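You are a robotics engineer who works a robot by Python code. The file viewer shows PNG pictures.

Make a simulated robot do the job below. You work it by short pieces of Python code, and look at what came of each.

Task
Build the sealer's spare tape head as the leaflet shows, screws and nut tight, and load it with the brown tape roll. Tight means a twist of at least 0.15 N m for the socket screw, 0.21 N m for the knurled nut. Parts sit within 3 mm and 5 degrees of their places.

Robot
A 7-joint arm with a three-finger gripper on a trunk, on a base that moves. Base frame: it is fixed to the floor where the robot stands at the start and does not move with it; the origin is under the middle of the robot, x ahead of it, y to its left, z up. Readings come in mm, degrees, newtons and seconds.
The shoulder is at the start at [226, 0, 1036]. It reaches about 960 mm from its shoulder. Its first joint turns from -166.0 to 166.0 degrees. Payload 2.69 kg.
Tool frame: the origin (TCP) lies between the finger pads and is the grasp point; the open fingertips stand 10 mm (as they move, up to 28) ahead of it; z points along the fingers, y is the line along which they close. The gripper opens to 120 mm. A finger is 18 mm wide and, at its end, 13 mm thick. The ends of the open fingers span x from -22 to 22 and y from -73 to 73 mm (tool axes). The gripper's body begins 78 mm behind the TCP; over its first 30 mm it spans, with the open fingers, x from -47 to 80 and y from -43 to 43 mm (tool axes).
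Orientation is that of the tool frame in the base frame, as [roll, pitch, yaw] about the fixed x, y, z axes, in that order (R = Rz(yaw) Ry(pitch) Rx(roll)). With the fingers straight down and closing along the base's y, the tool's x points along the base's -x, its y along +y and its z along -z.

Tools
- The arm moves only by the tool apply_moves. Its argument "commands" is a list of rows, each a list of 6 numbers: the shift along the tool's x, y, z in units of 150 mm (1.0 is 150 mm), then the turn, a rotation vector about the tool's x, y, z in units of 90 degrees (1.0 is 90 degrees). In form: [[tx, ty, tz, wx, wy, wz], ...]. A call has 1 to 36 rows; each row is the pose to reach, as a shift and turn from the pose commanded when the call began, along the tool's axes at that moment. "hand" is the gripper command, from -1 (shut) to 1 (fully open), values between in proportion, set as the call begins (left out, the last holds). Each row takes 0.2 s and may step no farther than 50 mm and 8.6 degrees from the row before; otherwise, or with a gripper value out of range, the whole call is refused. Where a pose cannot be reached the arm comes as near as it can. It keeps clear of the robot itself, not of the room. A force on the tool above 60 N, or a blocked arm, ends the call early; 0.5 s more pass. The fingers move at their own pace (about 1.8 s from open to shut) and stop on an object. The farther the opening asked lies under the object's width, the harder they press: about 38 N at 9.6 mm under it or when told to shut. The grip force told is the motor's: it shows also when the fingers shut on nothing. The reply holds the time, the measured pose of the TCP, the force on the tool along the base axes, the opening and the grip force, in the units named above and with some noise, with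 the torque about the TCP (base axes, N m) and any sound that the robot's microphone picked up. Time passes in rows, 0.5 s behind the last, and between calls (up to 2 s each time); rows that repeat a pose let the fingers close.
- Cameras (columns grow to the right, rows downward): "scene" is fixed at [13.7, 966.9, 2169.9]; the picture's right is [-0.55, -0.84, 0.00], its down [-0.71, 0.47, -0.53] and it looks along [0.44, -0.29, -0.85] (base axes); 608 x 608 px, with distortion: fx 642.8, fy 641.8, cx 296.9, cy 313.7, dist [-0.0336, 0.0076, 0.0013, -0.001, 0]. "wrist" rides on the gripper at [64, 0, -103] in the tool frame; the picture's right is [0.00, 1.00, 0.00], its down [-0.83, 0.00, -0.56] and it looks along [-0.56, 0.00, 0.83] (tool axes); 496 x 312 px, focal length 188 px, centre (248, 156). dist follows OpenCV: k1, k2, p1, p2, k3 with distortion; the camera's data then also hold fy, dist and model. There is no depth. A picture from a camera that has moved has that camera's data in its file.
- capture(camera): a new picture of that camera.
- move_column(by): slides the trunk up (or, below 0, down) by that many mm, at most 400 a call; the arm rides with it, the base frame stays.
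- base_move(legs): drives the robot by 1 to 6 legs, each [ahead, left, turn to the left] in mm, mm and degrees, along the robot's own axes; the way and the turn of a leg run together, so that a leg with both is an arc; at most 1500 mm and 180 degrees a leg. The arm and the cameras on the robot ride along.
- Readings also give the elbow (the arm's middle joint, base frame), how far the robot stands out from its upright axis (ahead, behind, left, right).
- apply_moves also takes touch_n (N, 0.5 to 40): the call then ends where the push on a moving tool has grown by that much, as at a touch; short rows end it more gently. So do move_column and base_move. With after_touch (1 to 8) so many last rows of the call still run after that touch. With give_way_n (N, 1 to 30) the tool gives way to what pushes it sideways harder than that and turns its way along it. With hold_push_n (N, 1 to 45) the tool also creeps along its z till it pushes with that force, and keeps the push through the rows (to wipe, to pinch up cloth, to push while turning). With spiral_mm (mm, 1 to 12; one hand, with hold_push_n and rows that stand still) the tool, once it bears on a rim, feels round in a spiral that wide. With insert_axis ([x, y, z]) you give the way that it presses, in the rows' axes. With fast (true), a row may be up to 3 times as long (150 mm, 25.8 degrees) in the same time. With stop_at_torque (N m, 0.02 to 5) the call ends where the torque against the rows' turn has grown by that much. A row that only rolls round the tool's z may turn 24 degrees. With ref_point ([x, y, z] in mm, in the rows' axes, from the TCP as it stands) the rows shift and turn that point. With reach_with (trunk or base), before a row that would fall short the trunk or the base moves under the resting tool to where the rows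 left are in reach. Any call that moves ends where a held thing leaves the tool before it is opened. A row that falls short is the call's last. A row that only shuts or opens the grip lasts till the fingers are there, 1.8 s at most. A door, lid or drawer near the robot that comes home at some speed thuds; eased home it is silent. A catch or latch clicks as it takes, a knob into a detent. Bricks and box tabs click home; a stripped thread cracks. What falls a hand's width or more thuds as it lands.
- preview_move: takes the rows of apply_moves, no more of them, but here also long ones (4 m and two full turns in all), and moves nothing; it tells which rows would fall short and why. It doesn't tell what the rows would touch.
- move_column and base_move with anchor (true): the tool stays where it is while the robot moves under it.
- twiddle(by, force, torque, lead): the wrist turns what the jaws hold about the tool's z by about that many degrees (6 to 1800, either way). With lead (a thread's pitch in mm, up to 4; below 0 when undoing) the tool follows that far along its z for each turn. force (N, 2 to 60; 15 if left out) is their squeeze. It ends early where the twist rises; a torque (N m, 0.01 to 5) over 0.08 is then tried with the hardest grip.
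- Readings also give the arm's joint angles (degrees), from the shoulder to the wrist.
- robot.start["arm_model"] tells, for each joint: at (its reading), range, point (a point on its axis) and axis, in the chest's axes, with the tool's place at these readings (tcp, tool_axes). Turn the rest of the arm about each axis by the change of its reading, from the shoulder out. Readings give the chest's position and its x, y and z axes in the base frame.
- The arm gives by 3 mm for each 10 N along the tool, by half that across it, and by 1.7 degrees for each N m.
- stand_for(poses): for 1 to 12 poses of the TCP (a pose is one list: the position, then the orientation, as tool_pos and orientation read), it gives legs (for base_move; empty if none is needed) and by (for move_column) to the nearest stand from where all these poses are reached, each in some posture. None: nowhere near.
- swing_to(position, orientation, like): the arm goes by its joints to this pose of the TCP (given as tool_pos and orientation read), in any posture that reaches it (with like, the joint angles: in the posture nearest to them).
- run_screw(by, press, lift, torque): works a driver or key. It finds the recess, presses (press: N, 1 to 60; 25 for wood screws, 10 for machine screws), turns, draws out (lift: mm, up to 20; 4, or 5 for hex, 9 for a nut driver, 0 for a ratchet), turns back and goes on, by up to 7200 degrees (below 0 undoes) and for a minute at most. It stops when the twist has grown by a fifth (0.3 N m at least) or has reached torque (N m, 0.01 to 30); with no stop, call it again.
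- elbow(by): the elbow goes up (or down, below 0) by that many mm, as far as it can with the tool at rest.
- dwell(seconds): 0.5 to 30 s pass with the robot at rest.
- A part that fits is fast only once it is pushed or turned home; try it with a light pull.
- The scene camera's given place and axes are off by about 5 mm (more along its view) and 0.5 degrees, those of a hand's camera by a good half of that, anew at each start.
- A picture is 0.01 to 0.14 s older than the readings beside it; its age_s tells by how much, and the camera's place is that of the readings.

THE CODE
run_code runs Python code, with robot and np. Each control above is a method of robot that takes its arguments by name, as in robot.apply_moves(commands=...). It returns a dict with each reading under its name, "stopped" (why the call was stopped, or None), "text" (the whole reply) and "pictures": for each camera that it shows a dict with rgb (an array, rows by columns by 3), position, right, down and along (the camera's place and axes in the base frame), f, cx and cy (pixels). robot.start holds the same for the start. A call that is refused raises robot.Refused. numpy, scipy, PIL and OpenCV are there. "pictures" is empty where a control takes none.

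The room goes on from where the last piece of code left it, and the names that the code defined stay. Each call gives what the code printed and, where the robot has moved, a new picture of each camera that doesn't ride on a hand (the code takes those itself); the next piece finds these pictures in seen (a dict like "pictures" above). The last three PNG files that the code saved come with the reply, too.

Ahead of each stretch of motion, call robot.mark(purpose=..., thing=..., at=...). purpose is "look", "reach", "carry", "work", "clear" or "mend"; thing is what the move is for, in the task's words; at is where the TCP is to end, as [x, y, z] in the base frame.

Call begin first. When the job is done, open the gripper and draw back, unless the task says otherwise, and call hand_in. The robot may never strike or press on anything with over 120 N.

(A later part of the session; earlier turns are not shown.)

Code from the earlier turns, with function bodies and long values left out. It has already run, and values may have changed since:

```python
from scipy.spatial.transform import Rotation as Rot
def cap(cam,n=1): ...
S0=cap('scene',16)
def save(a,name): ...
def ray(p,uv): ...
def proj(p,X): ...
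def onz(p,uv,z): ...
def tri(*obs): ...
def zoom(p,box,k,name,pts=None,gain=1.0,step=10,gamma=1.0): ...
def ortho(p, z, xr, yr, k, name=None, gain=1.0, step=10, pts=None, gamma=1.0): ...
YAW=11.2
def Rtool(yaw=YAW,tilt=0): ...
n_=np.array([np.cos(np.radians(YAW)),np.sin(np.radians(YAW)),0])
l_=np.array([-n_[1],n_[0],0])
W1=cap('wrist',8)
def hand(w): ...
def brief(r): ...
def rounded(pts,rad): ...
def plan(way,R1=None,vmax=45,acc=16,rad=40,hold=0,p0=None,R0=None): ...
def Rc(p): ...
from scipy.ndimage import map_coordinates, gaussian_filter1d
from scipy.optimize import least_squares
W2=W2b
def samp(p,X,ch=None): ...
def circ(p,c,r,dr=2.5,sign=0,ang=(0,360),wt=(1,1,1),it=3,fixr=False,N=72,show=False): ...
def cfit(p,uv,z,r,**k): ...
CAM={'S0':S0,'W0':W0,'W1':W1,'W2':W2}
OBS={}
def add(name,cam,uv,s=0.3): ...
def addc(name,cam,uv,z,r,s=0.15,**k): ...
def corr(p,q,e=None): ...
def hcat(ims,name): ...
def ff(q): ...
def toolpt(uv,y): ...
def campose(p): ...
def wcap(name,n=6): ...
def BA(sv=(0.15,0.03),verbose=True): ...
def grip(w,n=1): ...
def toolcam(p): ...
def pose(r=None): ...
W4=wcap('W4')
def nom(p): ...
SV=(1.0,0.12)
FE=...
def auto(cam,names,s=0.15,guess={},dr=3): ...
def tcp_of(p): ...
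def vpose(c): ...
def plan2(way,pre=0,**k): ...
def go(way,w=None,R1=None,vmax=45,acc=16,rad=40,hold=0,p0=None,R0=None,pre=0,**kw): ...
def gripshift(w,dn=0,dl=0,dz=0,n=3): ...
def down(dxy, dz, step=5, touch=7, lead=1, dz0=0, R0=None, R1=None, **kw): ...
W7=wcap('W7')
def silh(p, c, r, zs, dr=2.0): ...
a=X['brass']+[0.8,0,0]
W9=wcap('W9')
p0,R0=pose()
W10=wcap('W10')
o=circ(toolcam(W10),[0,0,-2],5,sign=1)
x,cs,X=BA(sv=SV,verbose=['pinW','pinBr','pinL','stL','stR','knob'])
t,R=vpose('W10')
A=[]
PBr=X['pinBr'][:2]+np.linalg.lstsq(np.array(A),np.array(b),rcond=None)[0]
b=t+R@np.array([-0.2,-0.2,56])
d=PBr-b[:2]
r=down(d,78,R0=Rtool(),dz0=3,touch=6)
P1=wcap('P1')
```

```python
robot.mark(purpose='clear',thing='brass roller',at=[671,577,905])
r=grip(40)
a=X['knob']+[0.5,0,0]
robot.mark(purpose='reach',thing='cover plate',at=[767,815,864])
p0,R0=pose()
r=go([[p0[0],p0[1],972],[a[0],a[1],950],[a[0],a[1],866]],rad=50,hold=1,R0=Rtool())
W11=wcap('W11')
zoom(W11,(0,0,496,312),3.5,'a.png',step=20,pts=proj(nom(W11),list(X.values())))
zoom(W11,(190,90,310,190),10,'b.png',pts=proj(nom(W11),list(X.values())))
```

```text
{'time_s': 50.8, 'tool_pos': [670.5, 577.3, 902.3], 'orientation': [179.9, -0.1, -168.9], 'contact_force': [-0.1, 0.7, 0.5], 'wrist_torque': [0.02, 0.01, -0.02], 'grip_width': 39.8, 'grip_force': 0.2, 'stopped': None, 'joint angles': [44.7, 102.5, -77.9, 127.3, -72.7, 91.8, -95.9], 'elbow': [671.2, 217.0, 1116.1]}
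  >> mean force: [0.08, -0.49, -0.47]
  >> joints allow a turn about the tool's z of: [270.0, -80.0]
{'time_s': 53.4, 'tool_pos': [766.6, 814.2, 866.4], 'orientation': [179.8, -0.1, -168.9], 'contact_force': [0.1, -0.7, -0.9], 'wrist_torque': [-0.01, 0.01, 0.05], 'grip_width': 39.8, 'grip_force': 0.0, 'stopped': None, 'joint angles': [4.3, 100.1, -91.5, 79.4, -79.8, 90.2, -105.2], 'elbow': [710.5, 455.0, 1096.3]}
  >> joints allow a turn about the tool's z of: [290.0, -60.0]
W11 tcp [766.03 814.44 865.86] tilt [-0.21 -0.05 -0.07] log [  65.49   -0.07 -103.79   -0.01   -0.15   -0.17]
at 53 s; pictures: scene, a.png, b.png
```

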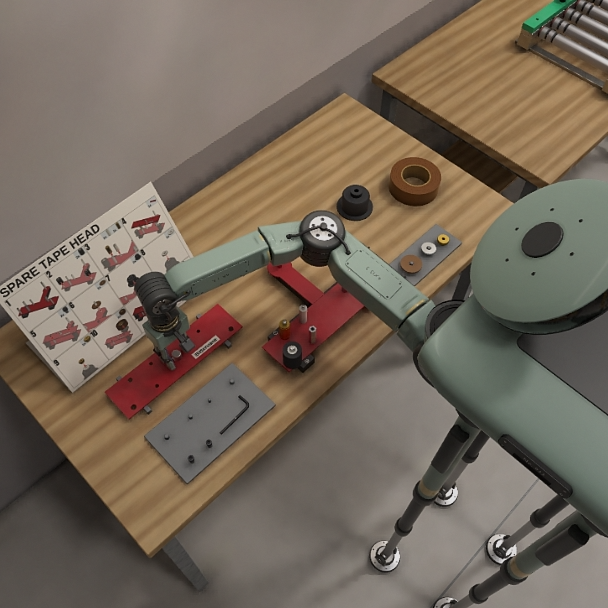

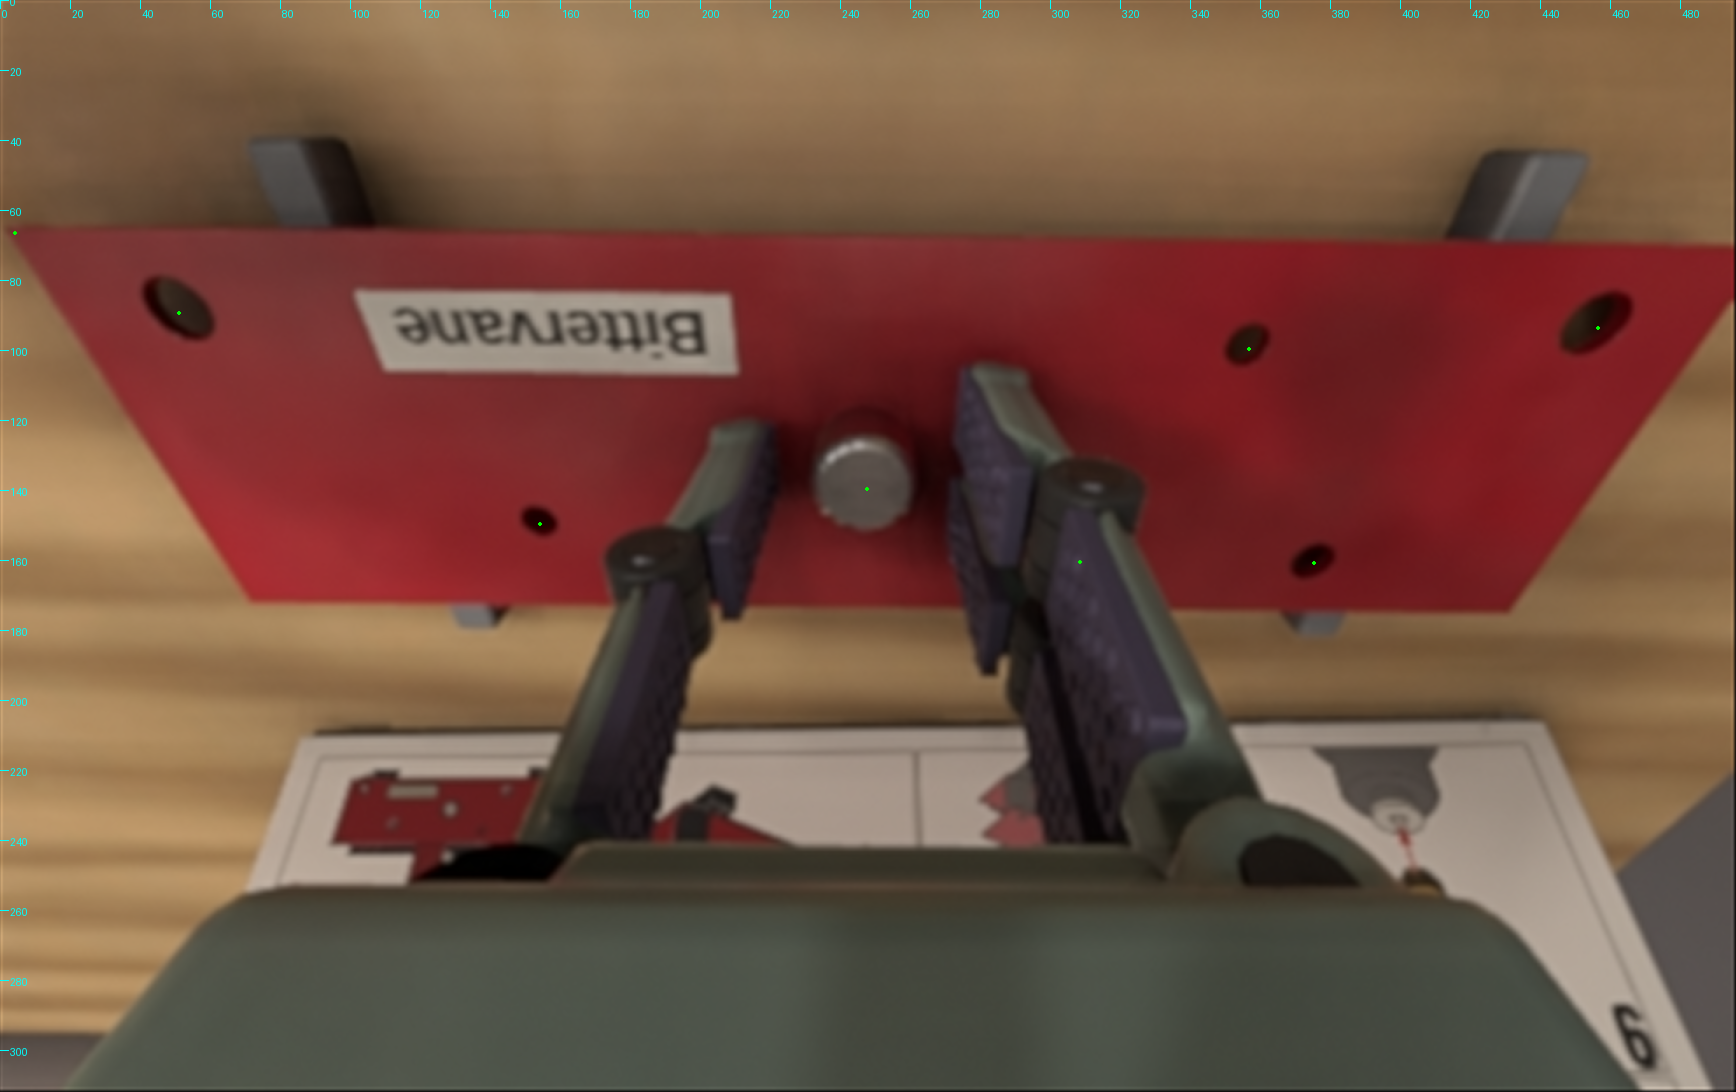

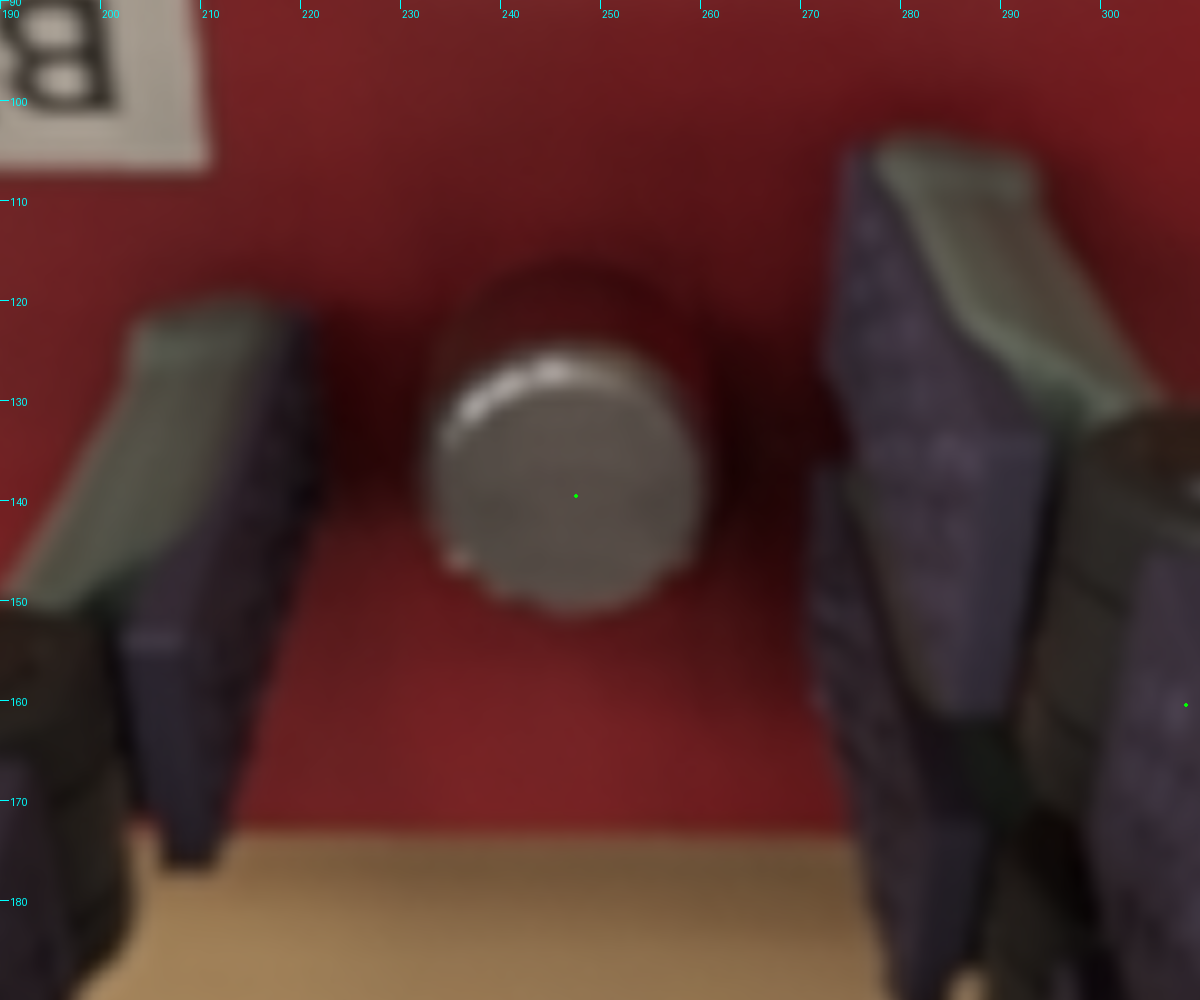

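```python
auto('W11',['hL','hR','hsL','hsR','hBr'],s=0.1)
add('knob','W11',(246.7,139.3),.4)
x,cs,X=BA(sv=SV,verbose=['hL','hR','hsL','hsR','hBr','hW','knob','stL','stR','pinL','pinR'])
t,R=vpose('W11');print(t,Rot.from_matrix(Rtool().T@R).as_rotvec(degrees=True))
print('knob in tool',R.T@(X['knob']-t))
for h,p in(('hL','pinL'),('hR','pinR'),('hsL','stL'),('hsR','stR'),('hBr','pinBr'),('hW','pinW')):print(h,X[p]-X[h])
```

```text
hL W11 [455.78  92.43] [-0.67 -1.2   0.  ] r 6.21 rms 0.08 n 72
hR W11 [51.08 88.09] [-1.1   0.38  0.  ] r 6.20 rms 0.08 n 72
hsL W11 [356.24  98.42] [-0.68 -0.97  0.  ] r 4.23 rms 0.09 n 72
hsR W11 [153.98 148.78] [-0.77 -0.3   0.  ] r 3.93 rms 0.08 n 72
hBr W11 [374.93 160.31] [-0.56 -0.78  0.  ] r 5.03 rms 0.08 n 72
cost 29.295655657045987 scene [-1.67 -2.16  7.46  0.03 -0.2   0.03] wrist [ 0.02 -0.88 -1.79 -0.14 -0.1  -0.32]
hL [707.8  955.62 833.99] {'S0': [0.1, 0.0], 'W1': [-0.0, 0.1], 'W2': [-0.1, -0.1], 'W3': [-0.0, 0.0], 'W4': [0.1, 0.0], 'W5': [-0.0, -0.0], 'W10': [-0.0, -0.1], 'W11': [0.0, 0.0]}
hR [764.09 670.79 834.12] {'W4': [0.1, -0.1], 'S0': [0.0, 0.1], 'W6': [0.0, -0.1], 'W7': [0.0, -0.0], 'W8': [-0.0, -0.1], 'W11': [-0.0, 0.1]}
hsL [726.37 887.84 833.92] {'W4': [-0.0, 0.1], 'S0': [-0.0, 0.1], 'W1': [0.2, 0.1], 'W5': [0.0, -0.0], 'W8': [-0.0, -0.0], 'W9': [-0.1, -0.0], 'W10': [0.1, -0.1], 'W11': [0.0, 0.0]}
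hsR [801.66 739.4  834.21] {'S0': [-0.0, -0.1], 'W2': [-0.1, 0.1], 'W3': [0.0, 0.0], 'W5': [0.0, 0.0], 'W6': [0.0, -0.0], 'W8': [-0.0, 0.0], 'W9': [0.1, 0.1], 'W11': [0.0, -0.1]}
hBr [773.59 932.9  834.15] {'W4': [0.0, 0.0], 'S0': [-0.1, 0.1], 'W1': [-0.0, 0.0], 'W8': [0.0, 0.1], 'W10': [-0.0, 0.1], 'W11': [-0.0, -0.0]}
hW [785.17 873.92 834.25] {'W4': [-0.1, -0.1], 'S0': [0.0, 0.1], 'W8': [0.1, 0.0], 'W10': [-0.0, 0.1]}
knob [766.96 814.3  850.5 ] {'S0': [-0.3, 0.0], 'W2': [-0.1, 0.3], 'W3': [-0.0, -0.0], 'W5': [-0.1, 0.1], 'W7': [-0.1, 0.1], 'W8': [-0.2, 0.1], 'W10': [-0.3, 0.5], 'W11': [0.2, -0.4]}
stL [623.3  530.61 902.29] {'S0': [-0.1, -0.0], 'W1': [0.0, -0.0], 'W4': [0.0, 0.0], 'W6': [0.0, -0.0], 'W8': [-0.0, -0.0], 'W10': [-0.0, -0.0]}
stR [698.47 382.37 902.79] {'S0': [-0.0, -0.1], 'W1': [-0.0, -0.0], 'W0': [0.1, -0.1], 'W4': [-0.0, 0.0], 'W8': [0.0, -0.0], 'W10': [0.0, -0.0]}
pinL [604.61 598.42 908.91] {'S0': [-0.1, 0.2], 'W1': [0.0, 0.0], 'W2': [-0.1, 0.1], 'W8': [-0.5, -0.1], 'W10': [0.1, -0.0]}
pinR [660.72 313.78 910.42] {'S0': [0.0, -0.0], 'W1': [0.0, 0.0]}
[766.39 814.93 866.32] [-0.16  0.02 -0.06]
knob in tool [-0.44 -0.77 15.81]
hL [-103.18 -357.2    74.93]
hR [-103.37 -357.01   76.3 ]
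hsL [-103.07 -357.23   68.36]
hsR [-103.18 -357.03   68.58]
hBr [-103.33 -357.64   74.88]
hW [-103.17 -357.52   74.99]
at 53 s; pictures: none, as the robot has not moved
```

```python
r=gripshift(0,dn=0.3,dl=-0.6,dz=-2.5,n=5)
assert 16<r['grip_width']<23
robot.mark(purpose='carry',thing='cover plate',at=[664,457,935])
p0,R0=pose();print(p0)
t=np.array([663.2,457.2,956])
r=go([[p0[0],p0[1],980],t+[0,0,16],t],rad=35,hold=2,R0=Rtool(),vmax=36,acc=9)
W12=wcap('W12')
zoom(W12,(0,0,496,312),3.5,'a.png',step=20,pts=proj(nom(W12),list(X.values())))
```

```text
{'time_s': 54.5, 'tool_pos': [767.1, 814.0, 865.9], 'orientation': [179.9, 0.0, -169.0], 'contact_force': [-0.1, 0.8, 2.6], 'wrist_torque': [0.14, -0.04, -0.07], 'grip_width': 22.0, 'grip_force': 38.0, 'stopped': None, 'joint angles': [4.4, 100.0, -91.6, 79.4, -79.8, 90.1, -105.1], 'elbow': [706.3, 456.0, 1095.1]}
  >> mean force: [-0.12, 0.54, 2.56]
  >> joints allow a turn about the tool's z of: [290.0, -60.0]
[766.86 814.09 865.65]
{'time_s': 58.4, 'tool_pos': [666.2, 456.9, 955.0], 'orientation': [180.0, -0.1, -168.8], 'contact_force': [-0.1, 0.4, -3.1], 'wrist_torque': [0.01, 0.02, 0.0], 'grip_width': 20.9, 'grip_force': 38.2, 'stopped': None, 'joint angles': [67.2, 103.4, -66.1, 132.7, -63.7, 97.5, -110.1], 'elbow': [579.2, 109.1, 1127.6]}
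  >> mean force: [0.41, -0.16, -3.44]
  >> joints allow a turn about the tool's z of: [70.0, -70.0]
W12 tcp [665.36 456.74 953.26] tilt [-0.25  0.04 -0.03] log [  65.66   -0.69 -102.69   -0.25   -0.06   -0.03]
at 58 s; pictures: scene, a.png
```

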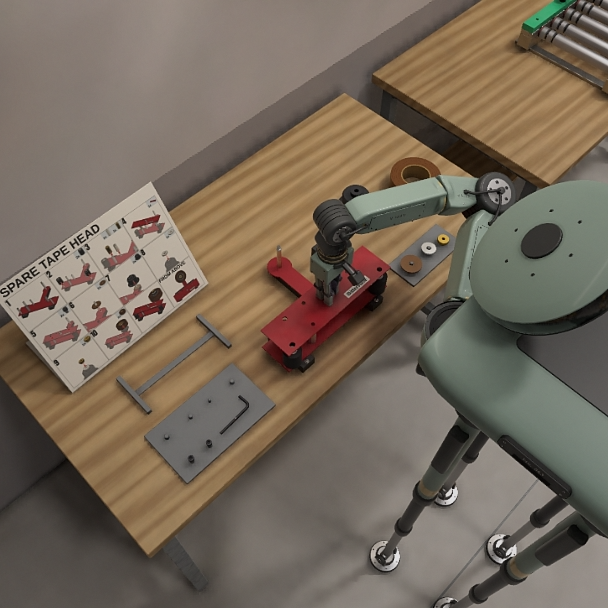

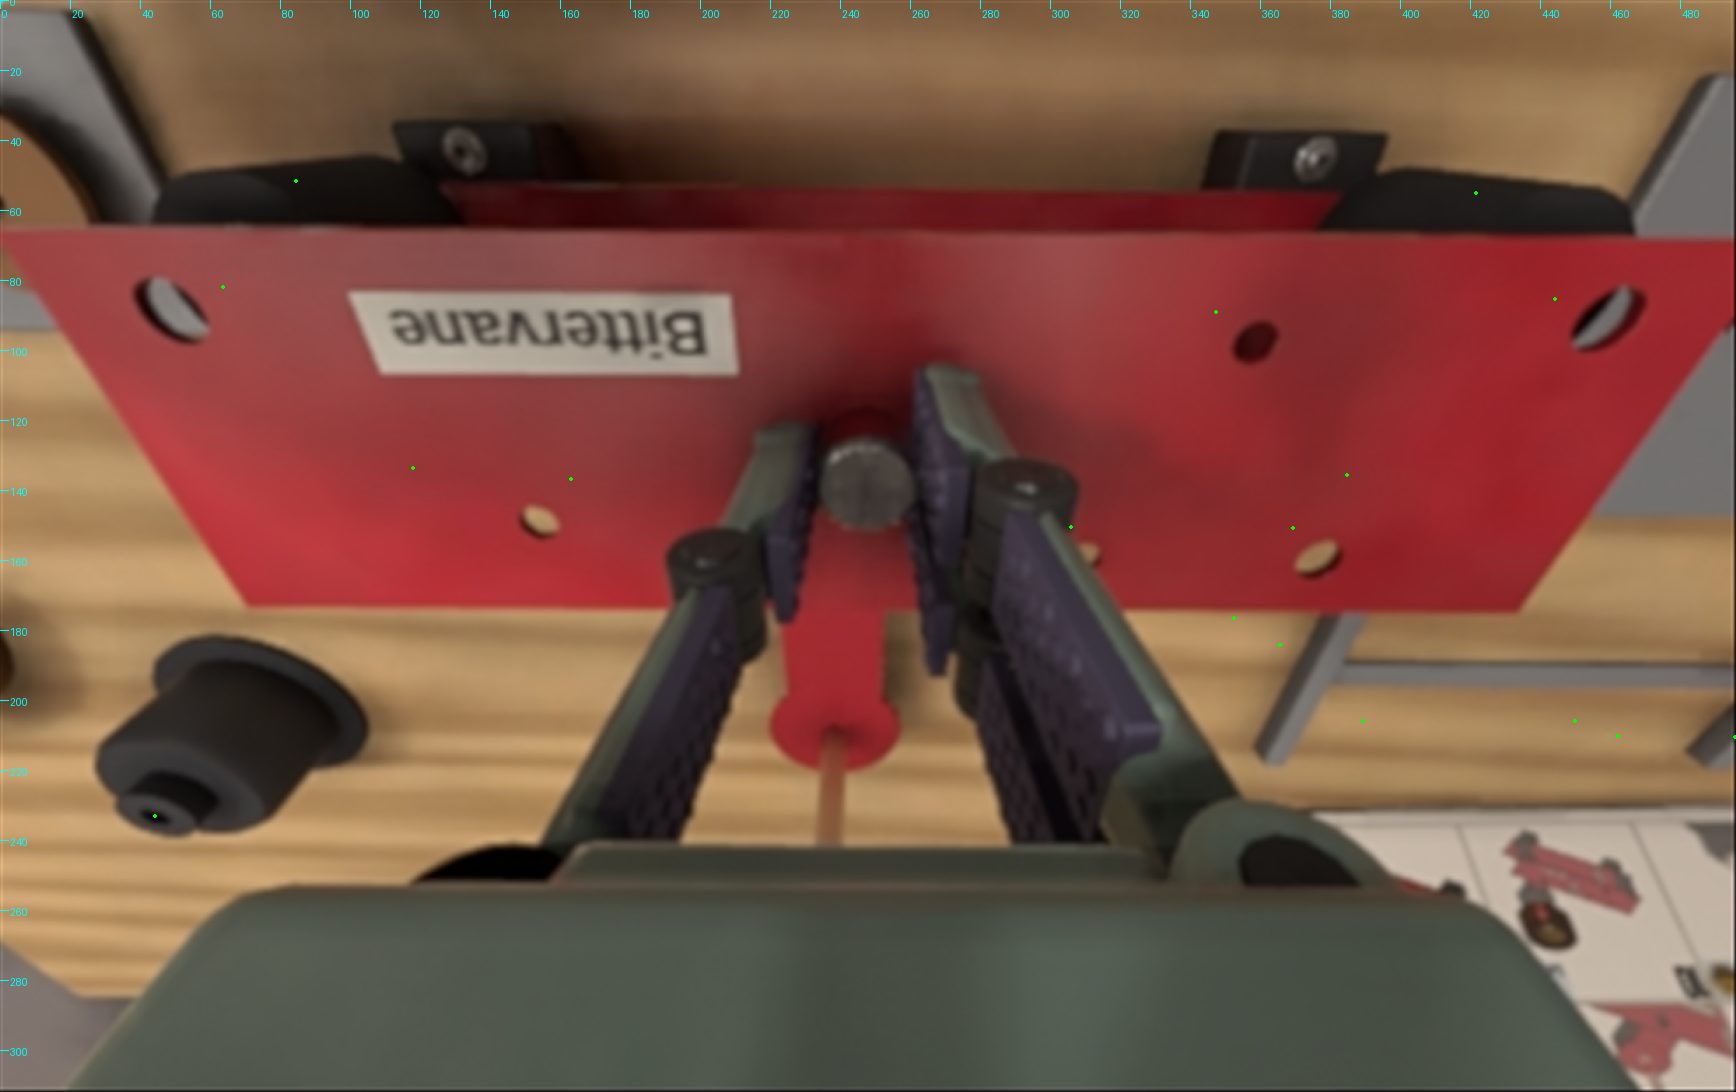

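```python
FE['disc']=dict(r=31,sign=1,wt=(-0.3,1,0),ang=(-110,130))
X['disc']=np.array([849.5,478.,843.])
for c in('S0','W1','W12'): auto(c,['disc'],s=0.2,dr=5)
FE['disc']['ang']=(-110,20);auto('W2',['disc'],s=0.4,dr=5)
FE['hub']=dict(r=5,sign=1)
auto('W12',['hub'],s=0.25);auto('W8',['hub'],s=0.25);auto('W0',['hub'],s=0.25);auto('S0',['hub'],s=0.25)
ims=[zoom(W12,(100,25,180,70),10,None,gain=1.5,gamma=0.7),zoom(W12,(330,25,410,70),10,None,gain=1.5,gamma=0.7)]
hcat(ims,'a.png')
ims=[zoom(W1,(170,25,220,50),16,None,gain=1.5,gamma=0.7),zoom(W1,(320,25,370,50),16,None,gain=1.5,gamma=0.7)]
hcat(ims,'b.png')
zoom(W12,(0,170,280,250),6,'c.png',gain=1.3,gamma=0.8,pts=[OBS['disc']['W12'][0],OBS['hub']['W12'][0]])
```

```text
disc S0 [279.04 266.38] [ 0.1  -0.15  0.  ] r 32.25 rms 0.26 n 71
disc W1 [253.31 161.4 ] [-0.32  0.69  0.  ] r 31.31 rms 0.17 n 70
disc W12 [238.46 208.37] [2.44 1.3  0.  ] r 31.70 rms 0.16 n 72
disc W2 [ 60.48 196.24] [ 2.22 -2.53  0.  ] r 31.12 rms 0.16 n 72
hub W12 [ 43.97 233.07] [-0.45 -0.39  0.  ] r 4.92 rms 0.22 n 72
hub W8 [ 11.27 209.39] [ 0.02 -0.1   0.  ] r 5.42 rms 0.26 n 72
hub W0 [319.49 230.09] [0.35 0.41 0.  ] r 4.35 rms 0.07 n 54
hub S0 [355.96 190.09] [ 0.36 -0.01  0.  ] r 5.72 rms 0.19 n 72
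at 58 s; pictures: a.png, b.png, c.png
```

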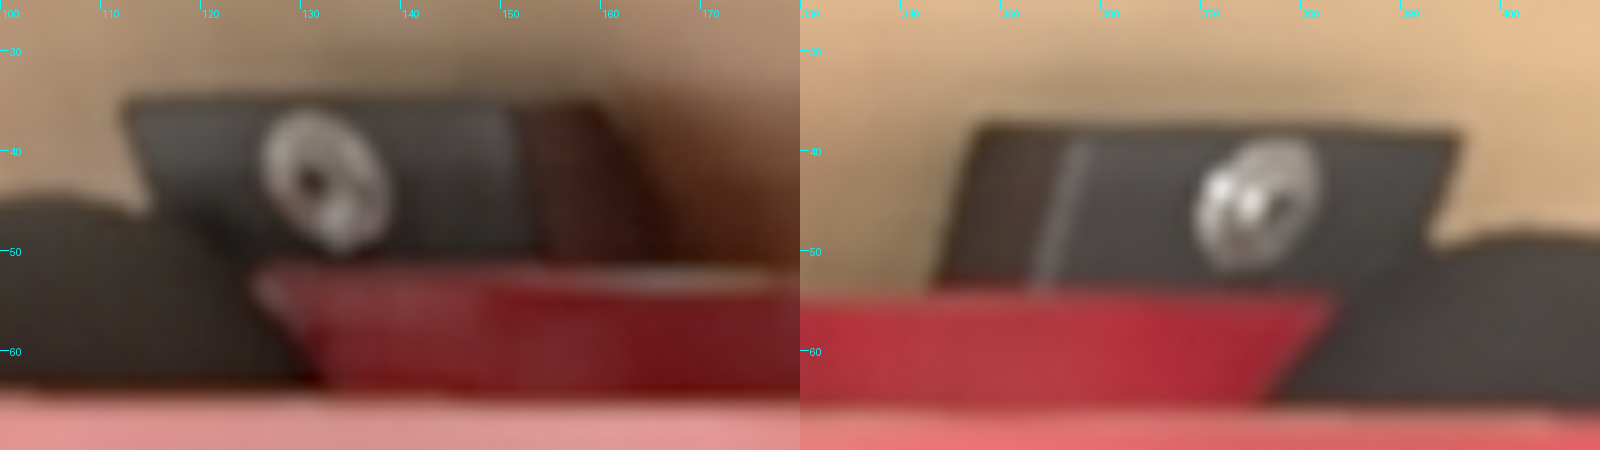

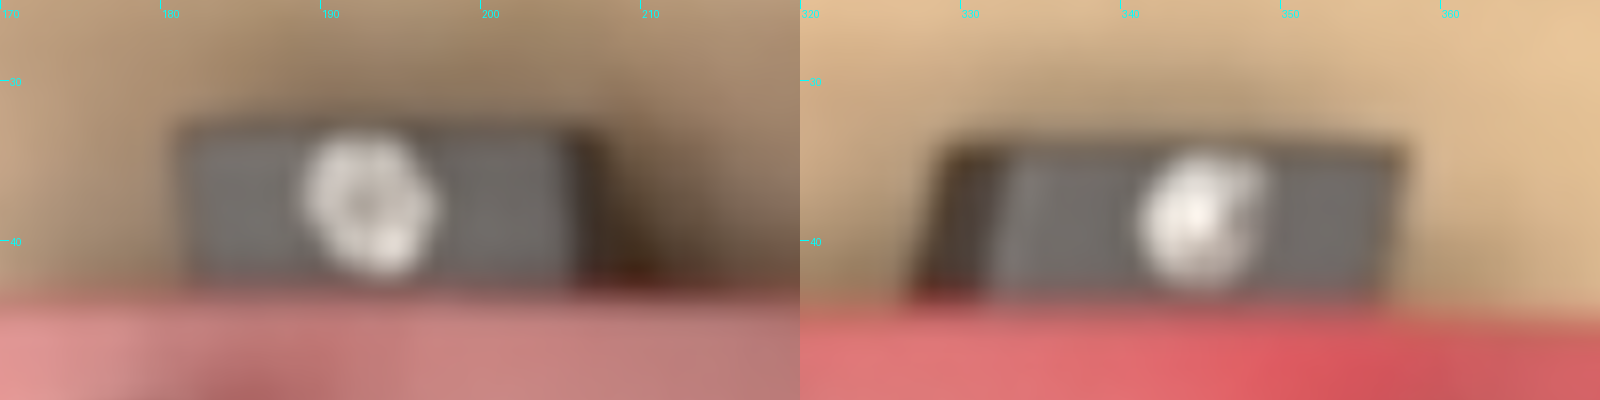

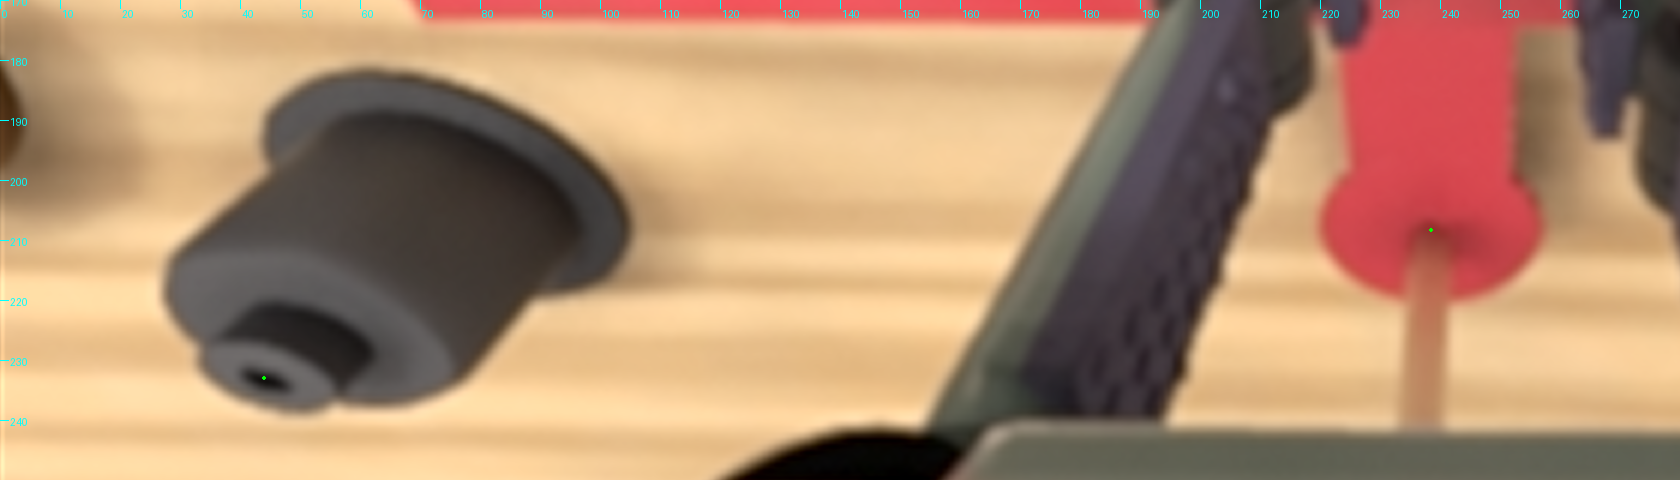

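```python
FE['fL']=dict(r=6,sign=-1,wt=(0,1,1));FE['fR']=dict(r=6,sign=-1,wt=(0,1,1))
X['fL']=tri((cs['W1'],(345.2,38.6)),(cs['W4'],(225.5,74.7)),(cs['W8'],(320.3,9.3)))[0];X['fR']=tri((cs['W1'],(193.1,37.6)),(cs['W6'],(271.3,74.2)),(cs['W4'],(16.3,73)))[0]
print(X['fL'],X['fR'])
for c in('S0','W1','W4','W8','W10','W12'):auto(c,['fL'],s=0.2)
for c in('S0','W1','W4','W6','W12'):auto(c,['fR'],s=0.2)
x,cs,X=BA(sv=SV,verbose=['fL','fR','disc','hub','c2','c3'])
t,R=vpose('W12');print(t,Rot.from_matrix(Rtool().T@R).as_rotvec(degrees=True))
# held plate's holes
HN=['hL','hR','hsL','hsR','hBr'];PN=['pinL','pinR','stL','stR','pinBr']
G={'hL':(459.5,91),'hR':(49,88.3),'hsL':(358.6,97.7),'hsR':(154.3,148.8),'hBr':(376.6,159.6)}
def holes(p,z,G):
    uv={}
    for h in G:
        k=dict(FE[h]);r0=k.pop('r');k['wt']=(1,-1.5,-0.5) if h in('hL','hR','hsR','hBr') else (1,0,0)
        o=circ(p,onz(p,G[h],z),r0,dr=2.5,**k);uv[h]=o['uv'];print(h,o['uv'],'%.2f %.2f'%(o['r'],o['rms']))
    return uv
UV=holes(cs['W12'],t[2]-31,G)
zoom(W12,(20,60,496,180),3.6,'a.png',pts=list(UV.values()))
def platefit(p,UV,z0):
    H=np.array([X[h] for h in UV]);H[:,2]=0;c=np.r_[X['knob'][:2],0];H=H-c
    def f(q): return (proj(p,Rot.from_rotvec(q[3:],degrees=True).apply(H)+q[:3])-np.array(list(UV.values()))).ravel()
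    s=least_squares(f,[663,457,z0,0,0,0]);print('plate',s.x,'res',s.fun,np.sqrt(np.diag(np.linalg.inv(s.jac.T@s.jac)))*0.15);return s.x,Rot.from_rotvec(s.x[3:],degrees=True).apply(H)+s.x[:3]
q,Hw=platefit(cs['W12'],UV,922)
for h,hw in zip(HN,Hw):print(h,hw,X[h][:2]+[-103.15,-357.1]-hw[:2])
```

```text
[587.22 569.05 842.46] [633.63 333.98 843.98]
fL S0 [306.41 360.86] [-0.17  0.77  0.  ] r 5.59 rms 0.18 n 60
fL W1 [345.32  38.48] [-0.17  0.15  0.  ] r 5.53 rms 0.21 n 61
fL W4 [225.57  74.81] [0.11 0.11 0.  ] r 5.60 rms 0.08 n 72
fL W8 [320.47   9.35] [-0.03  0.13  0.  ] r 5.38 rms 0.10 n 69
fL W10 [259.09  10.02] [-0.09  0.22  0.  ] r 5.34 rms 0.10 n 72
fL W12 [375.75  45.56] [0.22 1.67 0.  ] r 5.58 rms 0.09 n 72
fR S0 [375.76 299.68] [-0.32  0.39  0.  ] r 5.61 rms 0.20 n 72
fR W1 [193.09  37.66] [ 0.25 -0.05  0.  ] r 5.69 rms 0.09 n 72
fR W4 [16.49 72.73] [-0.67  0.35  0.  ] r 5.27 rms 0.20 n 72
fR W6 [271.33  74.2 ] [0.11 0.13 0.  ] r 5.60 rms 0.10 n 72
fR W12 [132.64  43.05] [0.53 0.53 0.  ] r 5.62 rms 0.10 n 72
cost 36.51657895839832 scene [-2.32 -2.06  7.84  0.04 -0.18  0.03] wrist [ 0.01 -0.88 -1.8  -0.16 -0.1  -0.33]
fL [587.23 569.42 842.82] {'S0': [0.1, -0.2], 'W1': [0.0, 0.1], 'W4': [0.1, -0.2], 'W8': [0.1, -0.0], 'W10': [-0.0, -0.0], 'W12': [-0.1, 0.1]}
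fR [633.86 334.1  843.62] {'S0': [-0.0, -0.1], 'W1': [0.1, -0.1], 'W4': [0.0, 0.5], 'W6': [-0.1, -0.0], 'W12': [-0.0, -0.3]}
disc [848.08 478.61 845.4 ] {'S0': [0.1, 0.0], 'W1': [0.0, 0.1], 'W12': [0.0, -0.0], 'W2': [0.0, -0.2]}
hub [923.06 186.21 883.76] {'S0': [0.1, 0.1], 'W0': [-0.1, -0.1], 'W6': [-0.2, -0.3], 'W8': [-0.1, -0.0], 'W12': [0.2, 0.3]}
c2 [585.76 619.96 844.8 ] {'S0': [-0.2, 0.0], 'W1': [-0.0, -0.2], 'W2': [-0.1, 0.1], 'W4': [0.1, -0.1]}
c3 [651.79 287.01 845.02] {'S0': [-0.0, -0.1], 'W1': [0.0, 0.1], 'W6': [0.0, -0.0]}
[665.07 456.46 952.56] [-0.17  0.07 -0.1 ]
hL [455.5   90.26] 6.15 0.16
hR [51.42 87.99] 5.78 0.15
hsL [358.55  97.78] 4.26 0.02
hsR [154.43 148.48] 3.78 0.15
hBr [375.77 159.23] 4.52 0.23
plate [664.74 457.17 920.43  -0.53  -0.8    0.05] res [ 0.2   0.6  -0.24 -0.19 -0.77 -0.56  0.6   0.34  0.37 -0.18] [0.05 0.11 0.08 0.06 0.16 0.03]
hL [605.5  598.34 918.29] [-0.89  0.09]
hR [662.01 313.77 921.72] [-1.14  0.02]
hsL [624.12 530.62 919.18] [-0.95  0.07]
hsR [699.49 382.36 921.61] [-1.08 -0.01]
hBr [671.26 575.69 919.42] [-0.91  0.02]
at 58 s; pictures: a.png
```

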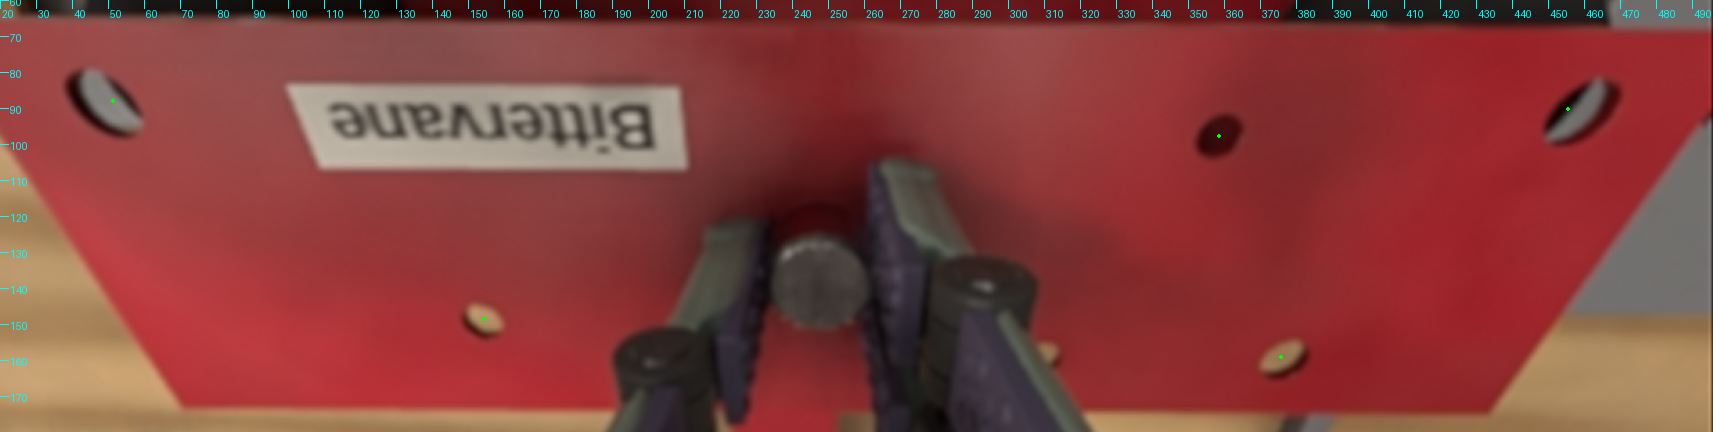

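```python
def edgepts(p,a,b,wt,n=14,w=3.0):
    # sub-pixel edge points along the picture segment a-b
    a=np.array(a,float);b=np.array(b,float);d=(b-a)/np.linalg.norm(b-a);e=np.array([-d[1],d[0]]);out=[]
    samp(p,np.array([[700.,450,800]]))
    s=np.linspace(-w,w,61)
    for t in np.linspace(0,1,n):
        P=a+(b-a)*t+s[:,None]*e
        I=sum(wt[c]*np.mean([map_coordinates(p['_sp'][c],[P[:,1]+k*d[1],P[:,0]+k*d[0]],order=3,prefilter=False) for k in(-1,0,1)],0) for c in range(3))
        g=gaussian_filter1d(np.abs(np.gradient(I)),2);k=g.argmax()
        if 0<k<60: out.append(P[k])
    return np.array(out)
RG=(1,-1,0);GG=(0,1,0)
E11={'front':edgepts(W11,(110,65.5),(400,68.5),GG),'back1':edgepts(W11,(76,171.8),(126,172.3),GG,6),'back2':edgepts(W11,(390,174.4),(428,174.8),GG,6),'r':edgepts(W11,(10,75),(68,166),GG),'l':edgepts(W11,(488,97),(436,168),GG),
'lf':edgepts(W11,(108,83),(203,84),GG,8),'lb':edgepts(W11,(115,106.2),(205,107),GG,8),'lr':edgepts(W11,(103,87),(108.5,102),GG,4),'ll':edgepts(W11,(209.3,88),(210.8,103),GG,4)}
E12={'front':edgepts(W12,(140,65.3),(370,67),RG),'back1':edgepts(W12,(76,173.3),(180,173.8),GG,8),'back2':edgepts(W12,(335,174.5),(428,175),GG,8),'r':edgepts(W12,(22,98),(66,168),GG),'l':edgepts(W12,(452,150),(437,171),GG,5),
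'lf':edgepts(W12,(106,83.3),(203,84),GG,8),'lb':edgepts(W12,(114,106.7),(205,107),GG,8),'lr':edgepts(W12,(101.3,87),(107,102),GG,4),'ll':edgepts(W12,(209.3,88),(210.8,103),GG,4)}
kn=np.r_[X['knob'][:2],834.1];LN={}
for k,e in E11.items():
    P=np.array([onz(cs['W11'],u,834.1) for u in e])-kn;m=P.mean(0);d=np.linalg.svd(P-m)[2][0];LN[k]=(m,d)
    print(k,np.degrees(np.arctan(d[1]/d[0]))%90,np.cross(P-m,d)[:,2].std())
for k in LN:
    m,d=LN[k];d=n_ if abs(d@n_)>0.7 else l_;LN[k]=(m,Rot.from_rotvec([0,0,-0.02],degrees=True).apply(d))
UV={}
for h in G:
    o=circ(cs['W12'],onz(cs['W12'],G[h],921),FE[h]['r'],dr=2,sign=1,wt=RG);UV[h]=o['uv'];print(h,o['uv'],o['r'],o['rms'])
def fpl(q,useH=True):
    R=Rot.from_rotvec(q[3:],degrees=True);res=[]
    for k,e in E12.items():
        m,d=LN[k];u=proj(cs['W12'],R.apply([m-10*d,m+10*d])+q[:3]);v=(u[1]-u[0])/np.linalg.norm(u[1]-u[0])
        res+=list((e-u[0])@np.array([-v[1],v[0]]))
    if useH:
        for h in UV: res+=list(proj(cs['W12'],R.apply(np.r_[X[h][:2]-kn[:2],0])+q[:3])-UV[h])
    return np.array(res)
for useH in(False,True):
    s=least_squares(fpl,[664,457,921,0,0,0],args=(useH,),loss='soft_l1',f_scale=0.2);q=s.x;print(q,s.fun.std(),s.fun[-10:])
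    R=Rot.from_rotvec(q[3:],degrees=True)
    for h in HN:
        hw=R.apply(np.r_[X[h][:2]-kn[:2],0])+q[:3];print('  ',h,hw,X[h][:2]+[-103.15,-357.1]-hw[:2])
print(X['stL']-X['hsL'],X['stR']-X['hsR'])
```

```text
front 11.00067622995067 0.16753592548692037
back1 11.472423022371302 0.06418361492277225
back2 11.261072438757608 0.08372803329965553
r 11.221166383530848 0.06282797815495827
l 11.247359734689482 0.0687234088791702
lf 11.30418470813224 0.07649278951934435
lb 11.036856762052508 0.054713877207390446
lr 10.345284483607132 0.021329763798682053
ll 11.090929721473684 5.069247777025772e-14
hL [459.67  91.54] 6.270241601419314 0.10887090160481705
hR [48.95 88.86] 6.217169787773631 0.1593408083702671
hsL [358.62  97.78] 4.329874946929503 0.060535736327336415
hsR [154.   149.17] 4.480506862698163 0.06355826916686391
hBr [376.6  159.81] 5.412925960927088 0.063296499209585
[665.04 456.3  921.98  -0.19   0.28   0.19] 0.4531820251905115 [-0.43 -0.28 -0.13 -0.15 -0.06 -0.08  0.2   0.03  0.15 -0.03]
   hL [605.44 597.33 921.81] [-0.84  1.1 ]
   hR [662.66 312.89 922.45] [-1.8  0.9]
   hsL [624.23 529.66 921.94] [-1.07  1.03]
   hsR [699.97 381.57 922.05] [-1.57  0.78]
   hBr [671.26 574.84 921.56] [-0.91  0.87]
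[664.97 456.33 922.03  -0.2    0.35   0.22] 0.43354009544126837 [-0.29  0.14  0.25 -0.08 -0.14  0.35 -0.06  0.23  0.16  0.38]
   hL [605.31 597.33 921.9 ] [-0.7   1.09]
   hR [662.66 312.91 922.54] [-1.79  0.88]
   hsL [624.13 529.67 922.02] [-0.96  1.02]
   hsR [699.94 381.62 922.07] [-1.53  0.73]
   hBr [671.14 574.87 921.58] [-0.79  0.84]
[-102.97 -356.97   68.21] [-102.94 -356.96   68.17]
at 58 s; pictures: none, as the robot has not moved
```

```python
r=down((-1.15,1.0),22,step=2.5,R0=Rtool(),R1=Rtool(YAW-0.2),dz0=2,touch=7)
W13=wcap('W13')
zoom(W13,(0,0,496,312),3.5,'a.png',step=20)
```

```text
{'time_s': 60.8, 'tool_pos': [663.0, 458.5, 938.0], 'orientation': [180.0, 0.0, -168.8], 'contact_force': [-0.2, -0.3, -2.9], 'wrist_torque': [0.05, 0.05, 0.04], 'grip_width': 20.9, 'grip_force': 37.3, 'stopped': "stopped in row 9: the force on the tool changed by as much as was asked; the commanded pose now lies on the row's line, as far along as the tool got", 'joint angles': [67.2, 102.3, -68.1, 134.1, -65.8, 96.4, -109.5], 'elbow': [582.8, 109.6, 1118.9]}
  >> joints allow a turn about the tool's z of: [80.0, -70.0]
  >> stopped in row 9: the force on the tool changed by as much as was asked; the commanded pose now lies on the row's line, as far along as the tool got
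W13 tcp [663.52 457.67 936.88] tilt [-0.22  0.02 -0.02] log [  64.32   -1.54 -103.4    -0.22    0.02   -0.02]
at 61 s; pictures: scene, a.png
```

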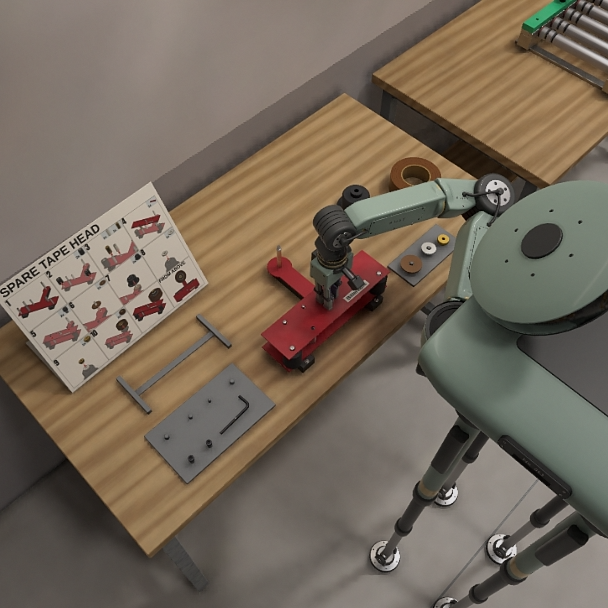

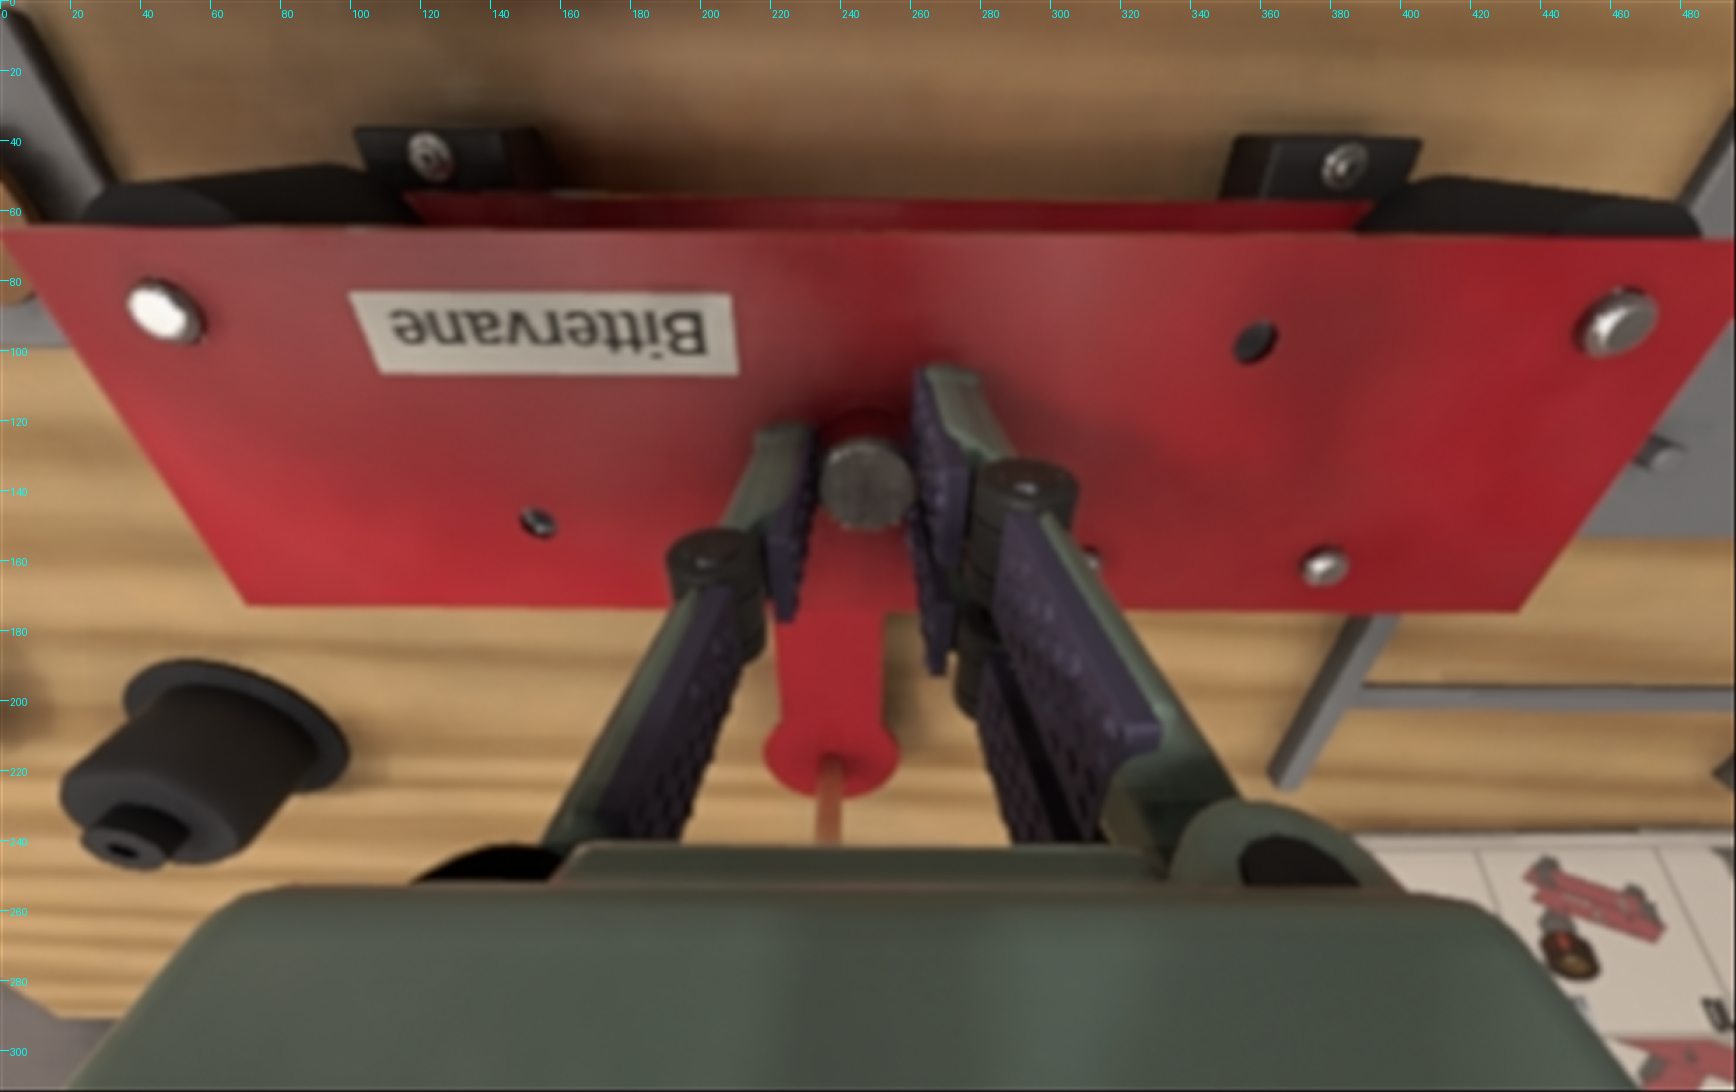

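```python
hcat([zoom(W7,(310,0,420,40),14,None,gain=2.2,gamma=0.7)],'a.png')
hcat([zoom(W2,(372,2,478,42),14,None,gain=2.0,gamma=0.7)],'b.png')
hcat([zoom(W4,(440,65,496,100),14,None,gain=2.0,gamma=0.7),zoom(S0,(180,432,220,470),14,None,gain=1.5,gamma=0.7)],'c.png')
```

```text
at 61 s; pictures: a.png, b.png, c.png
```

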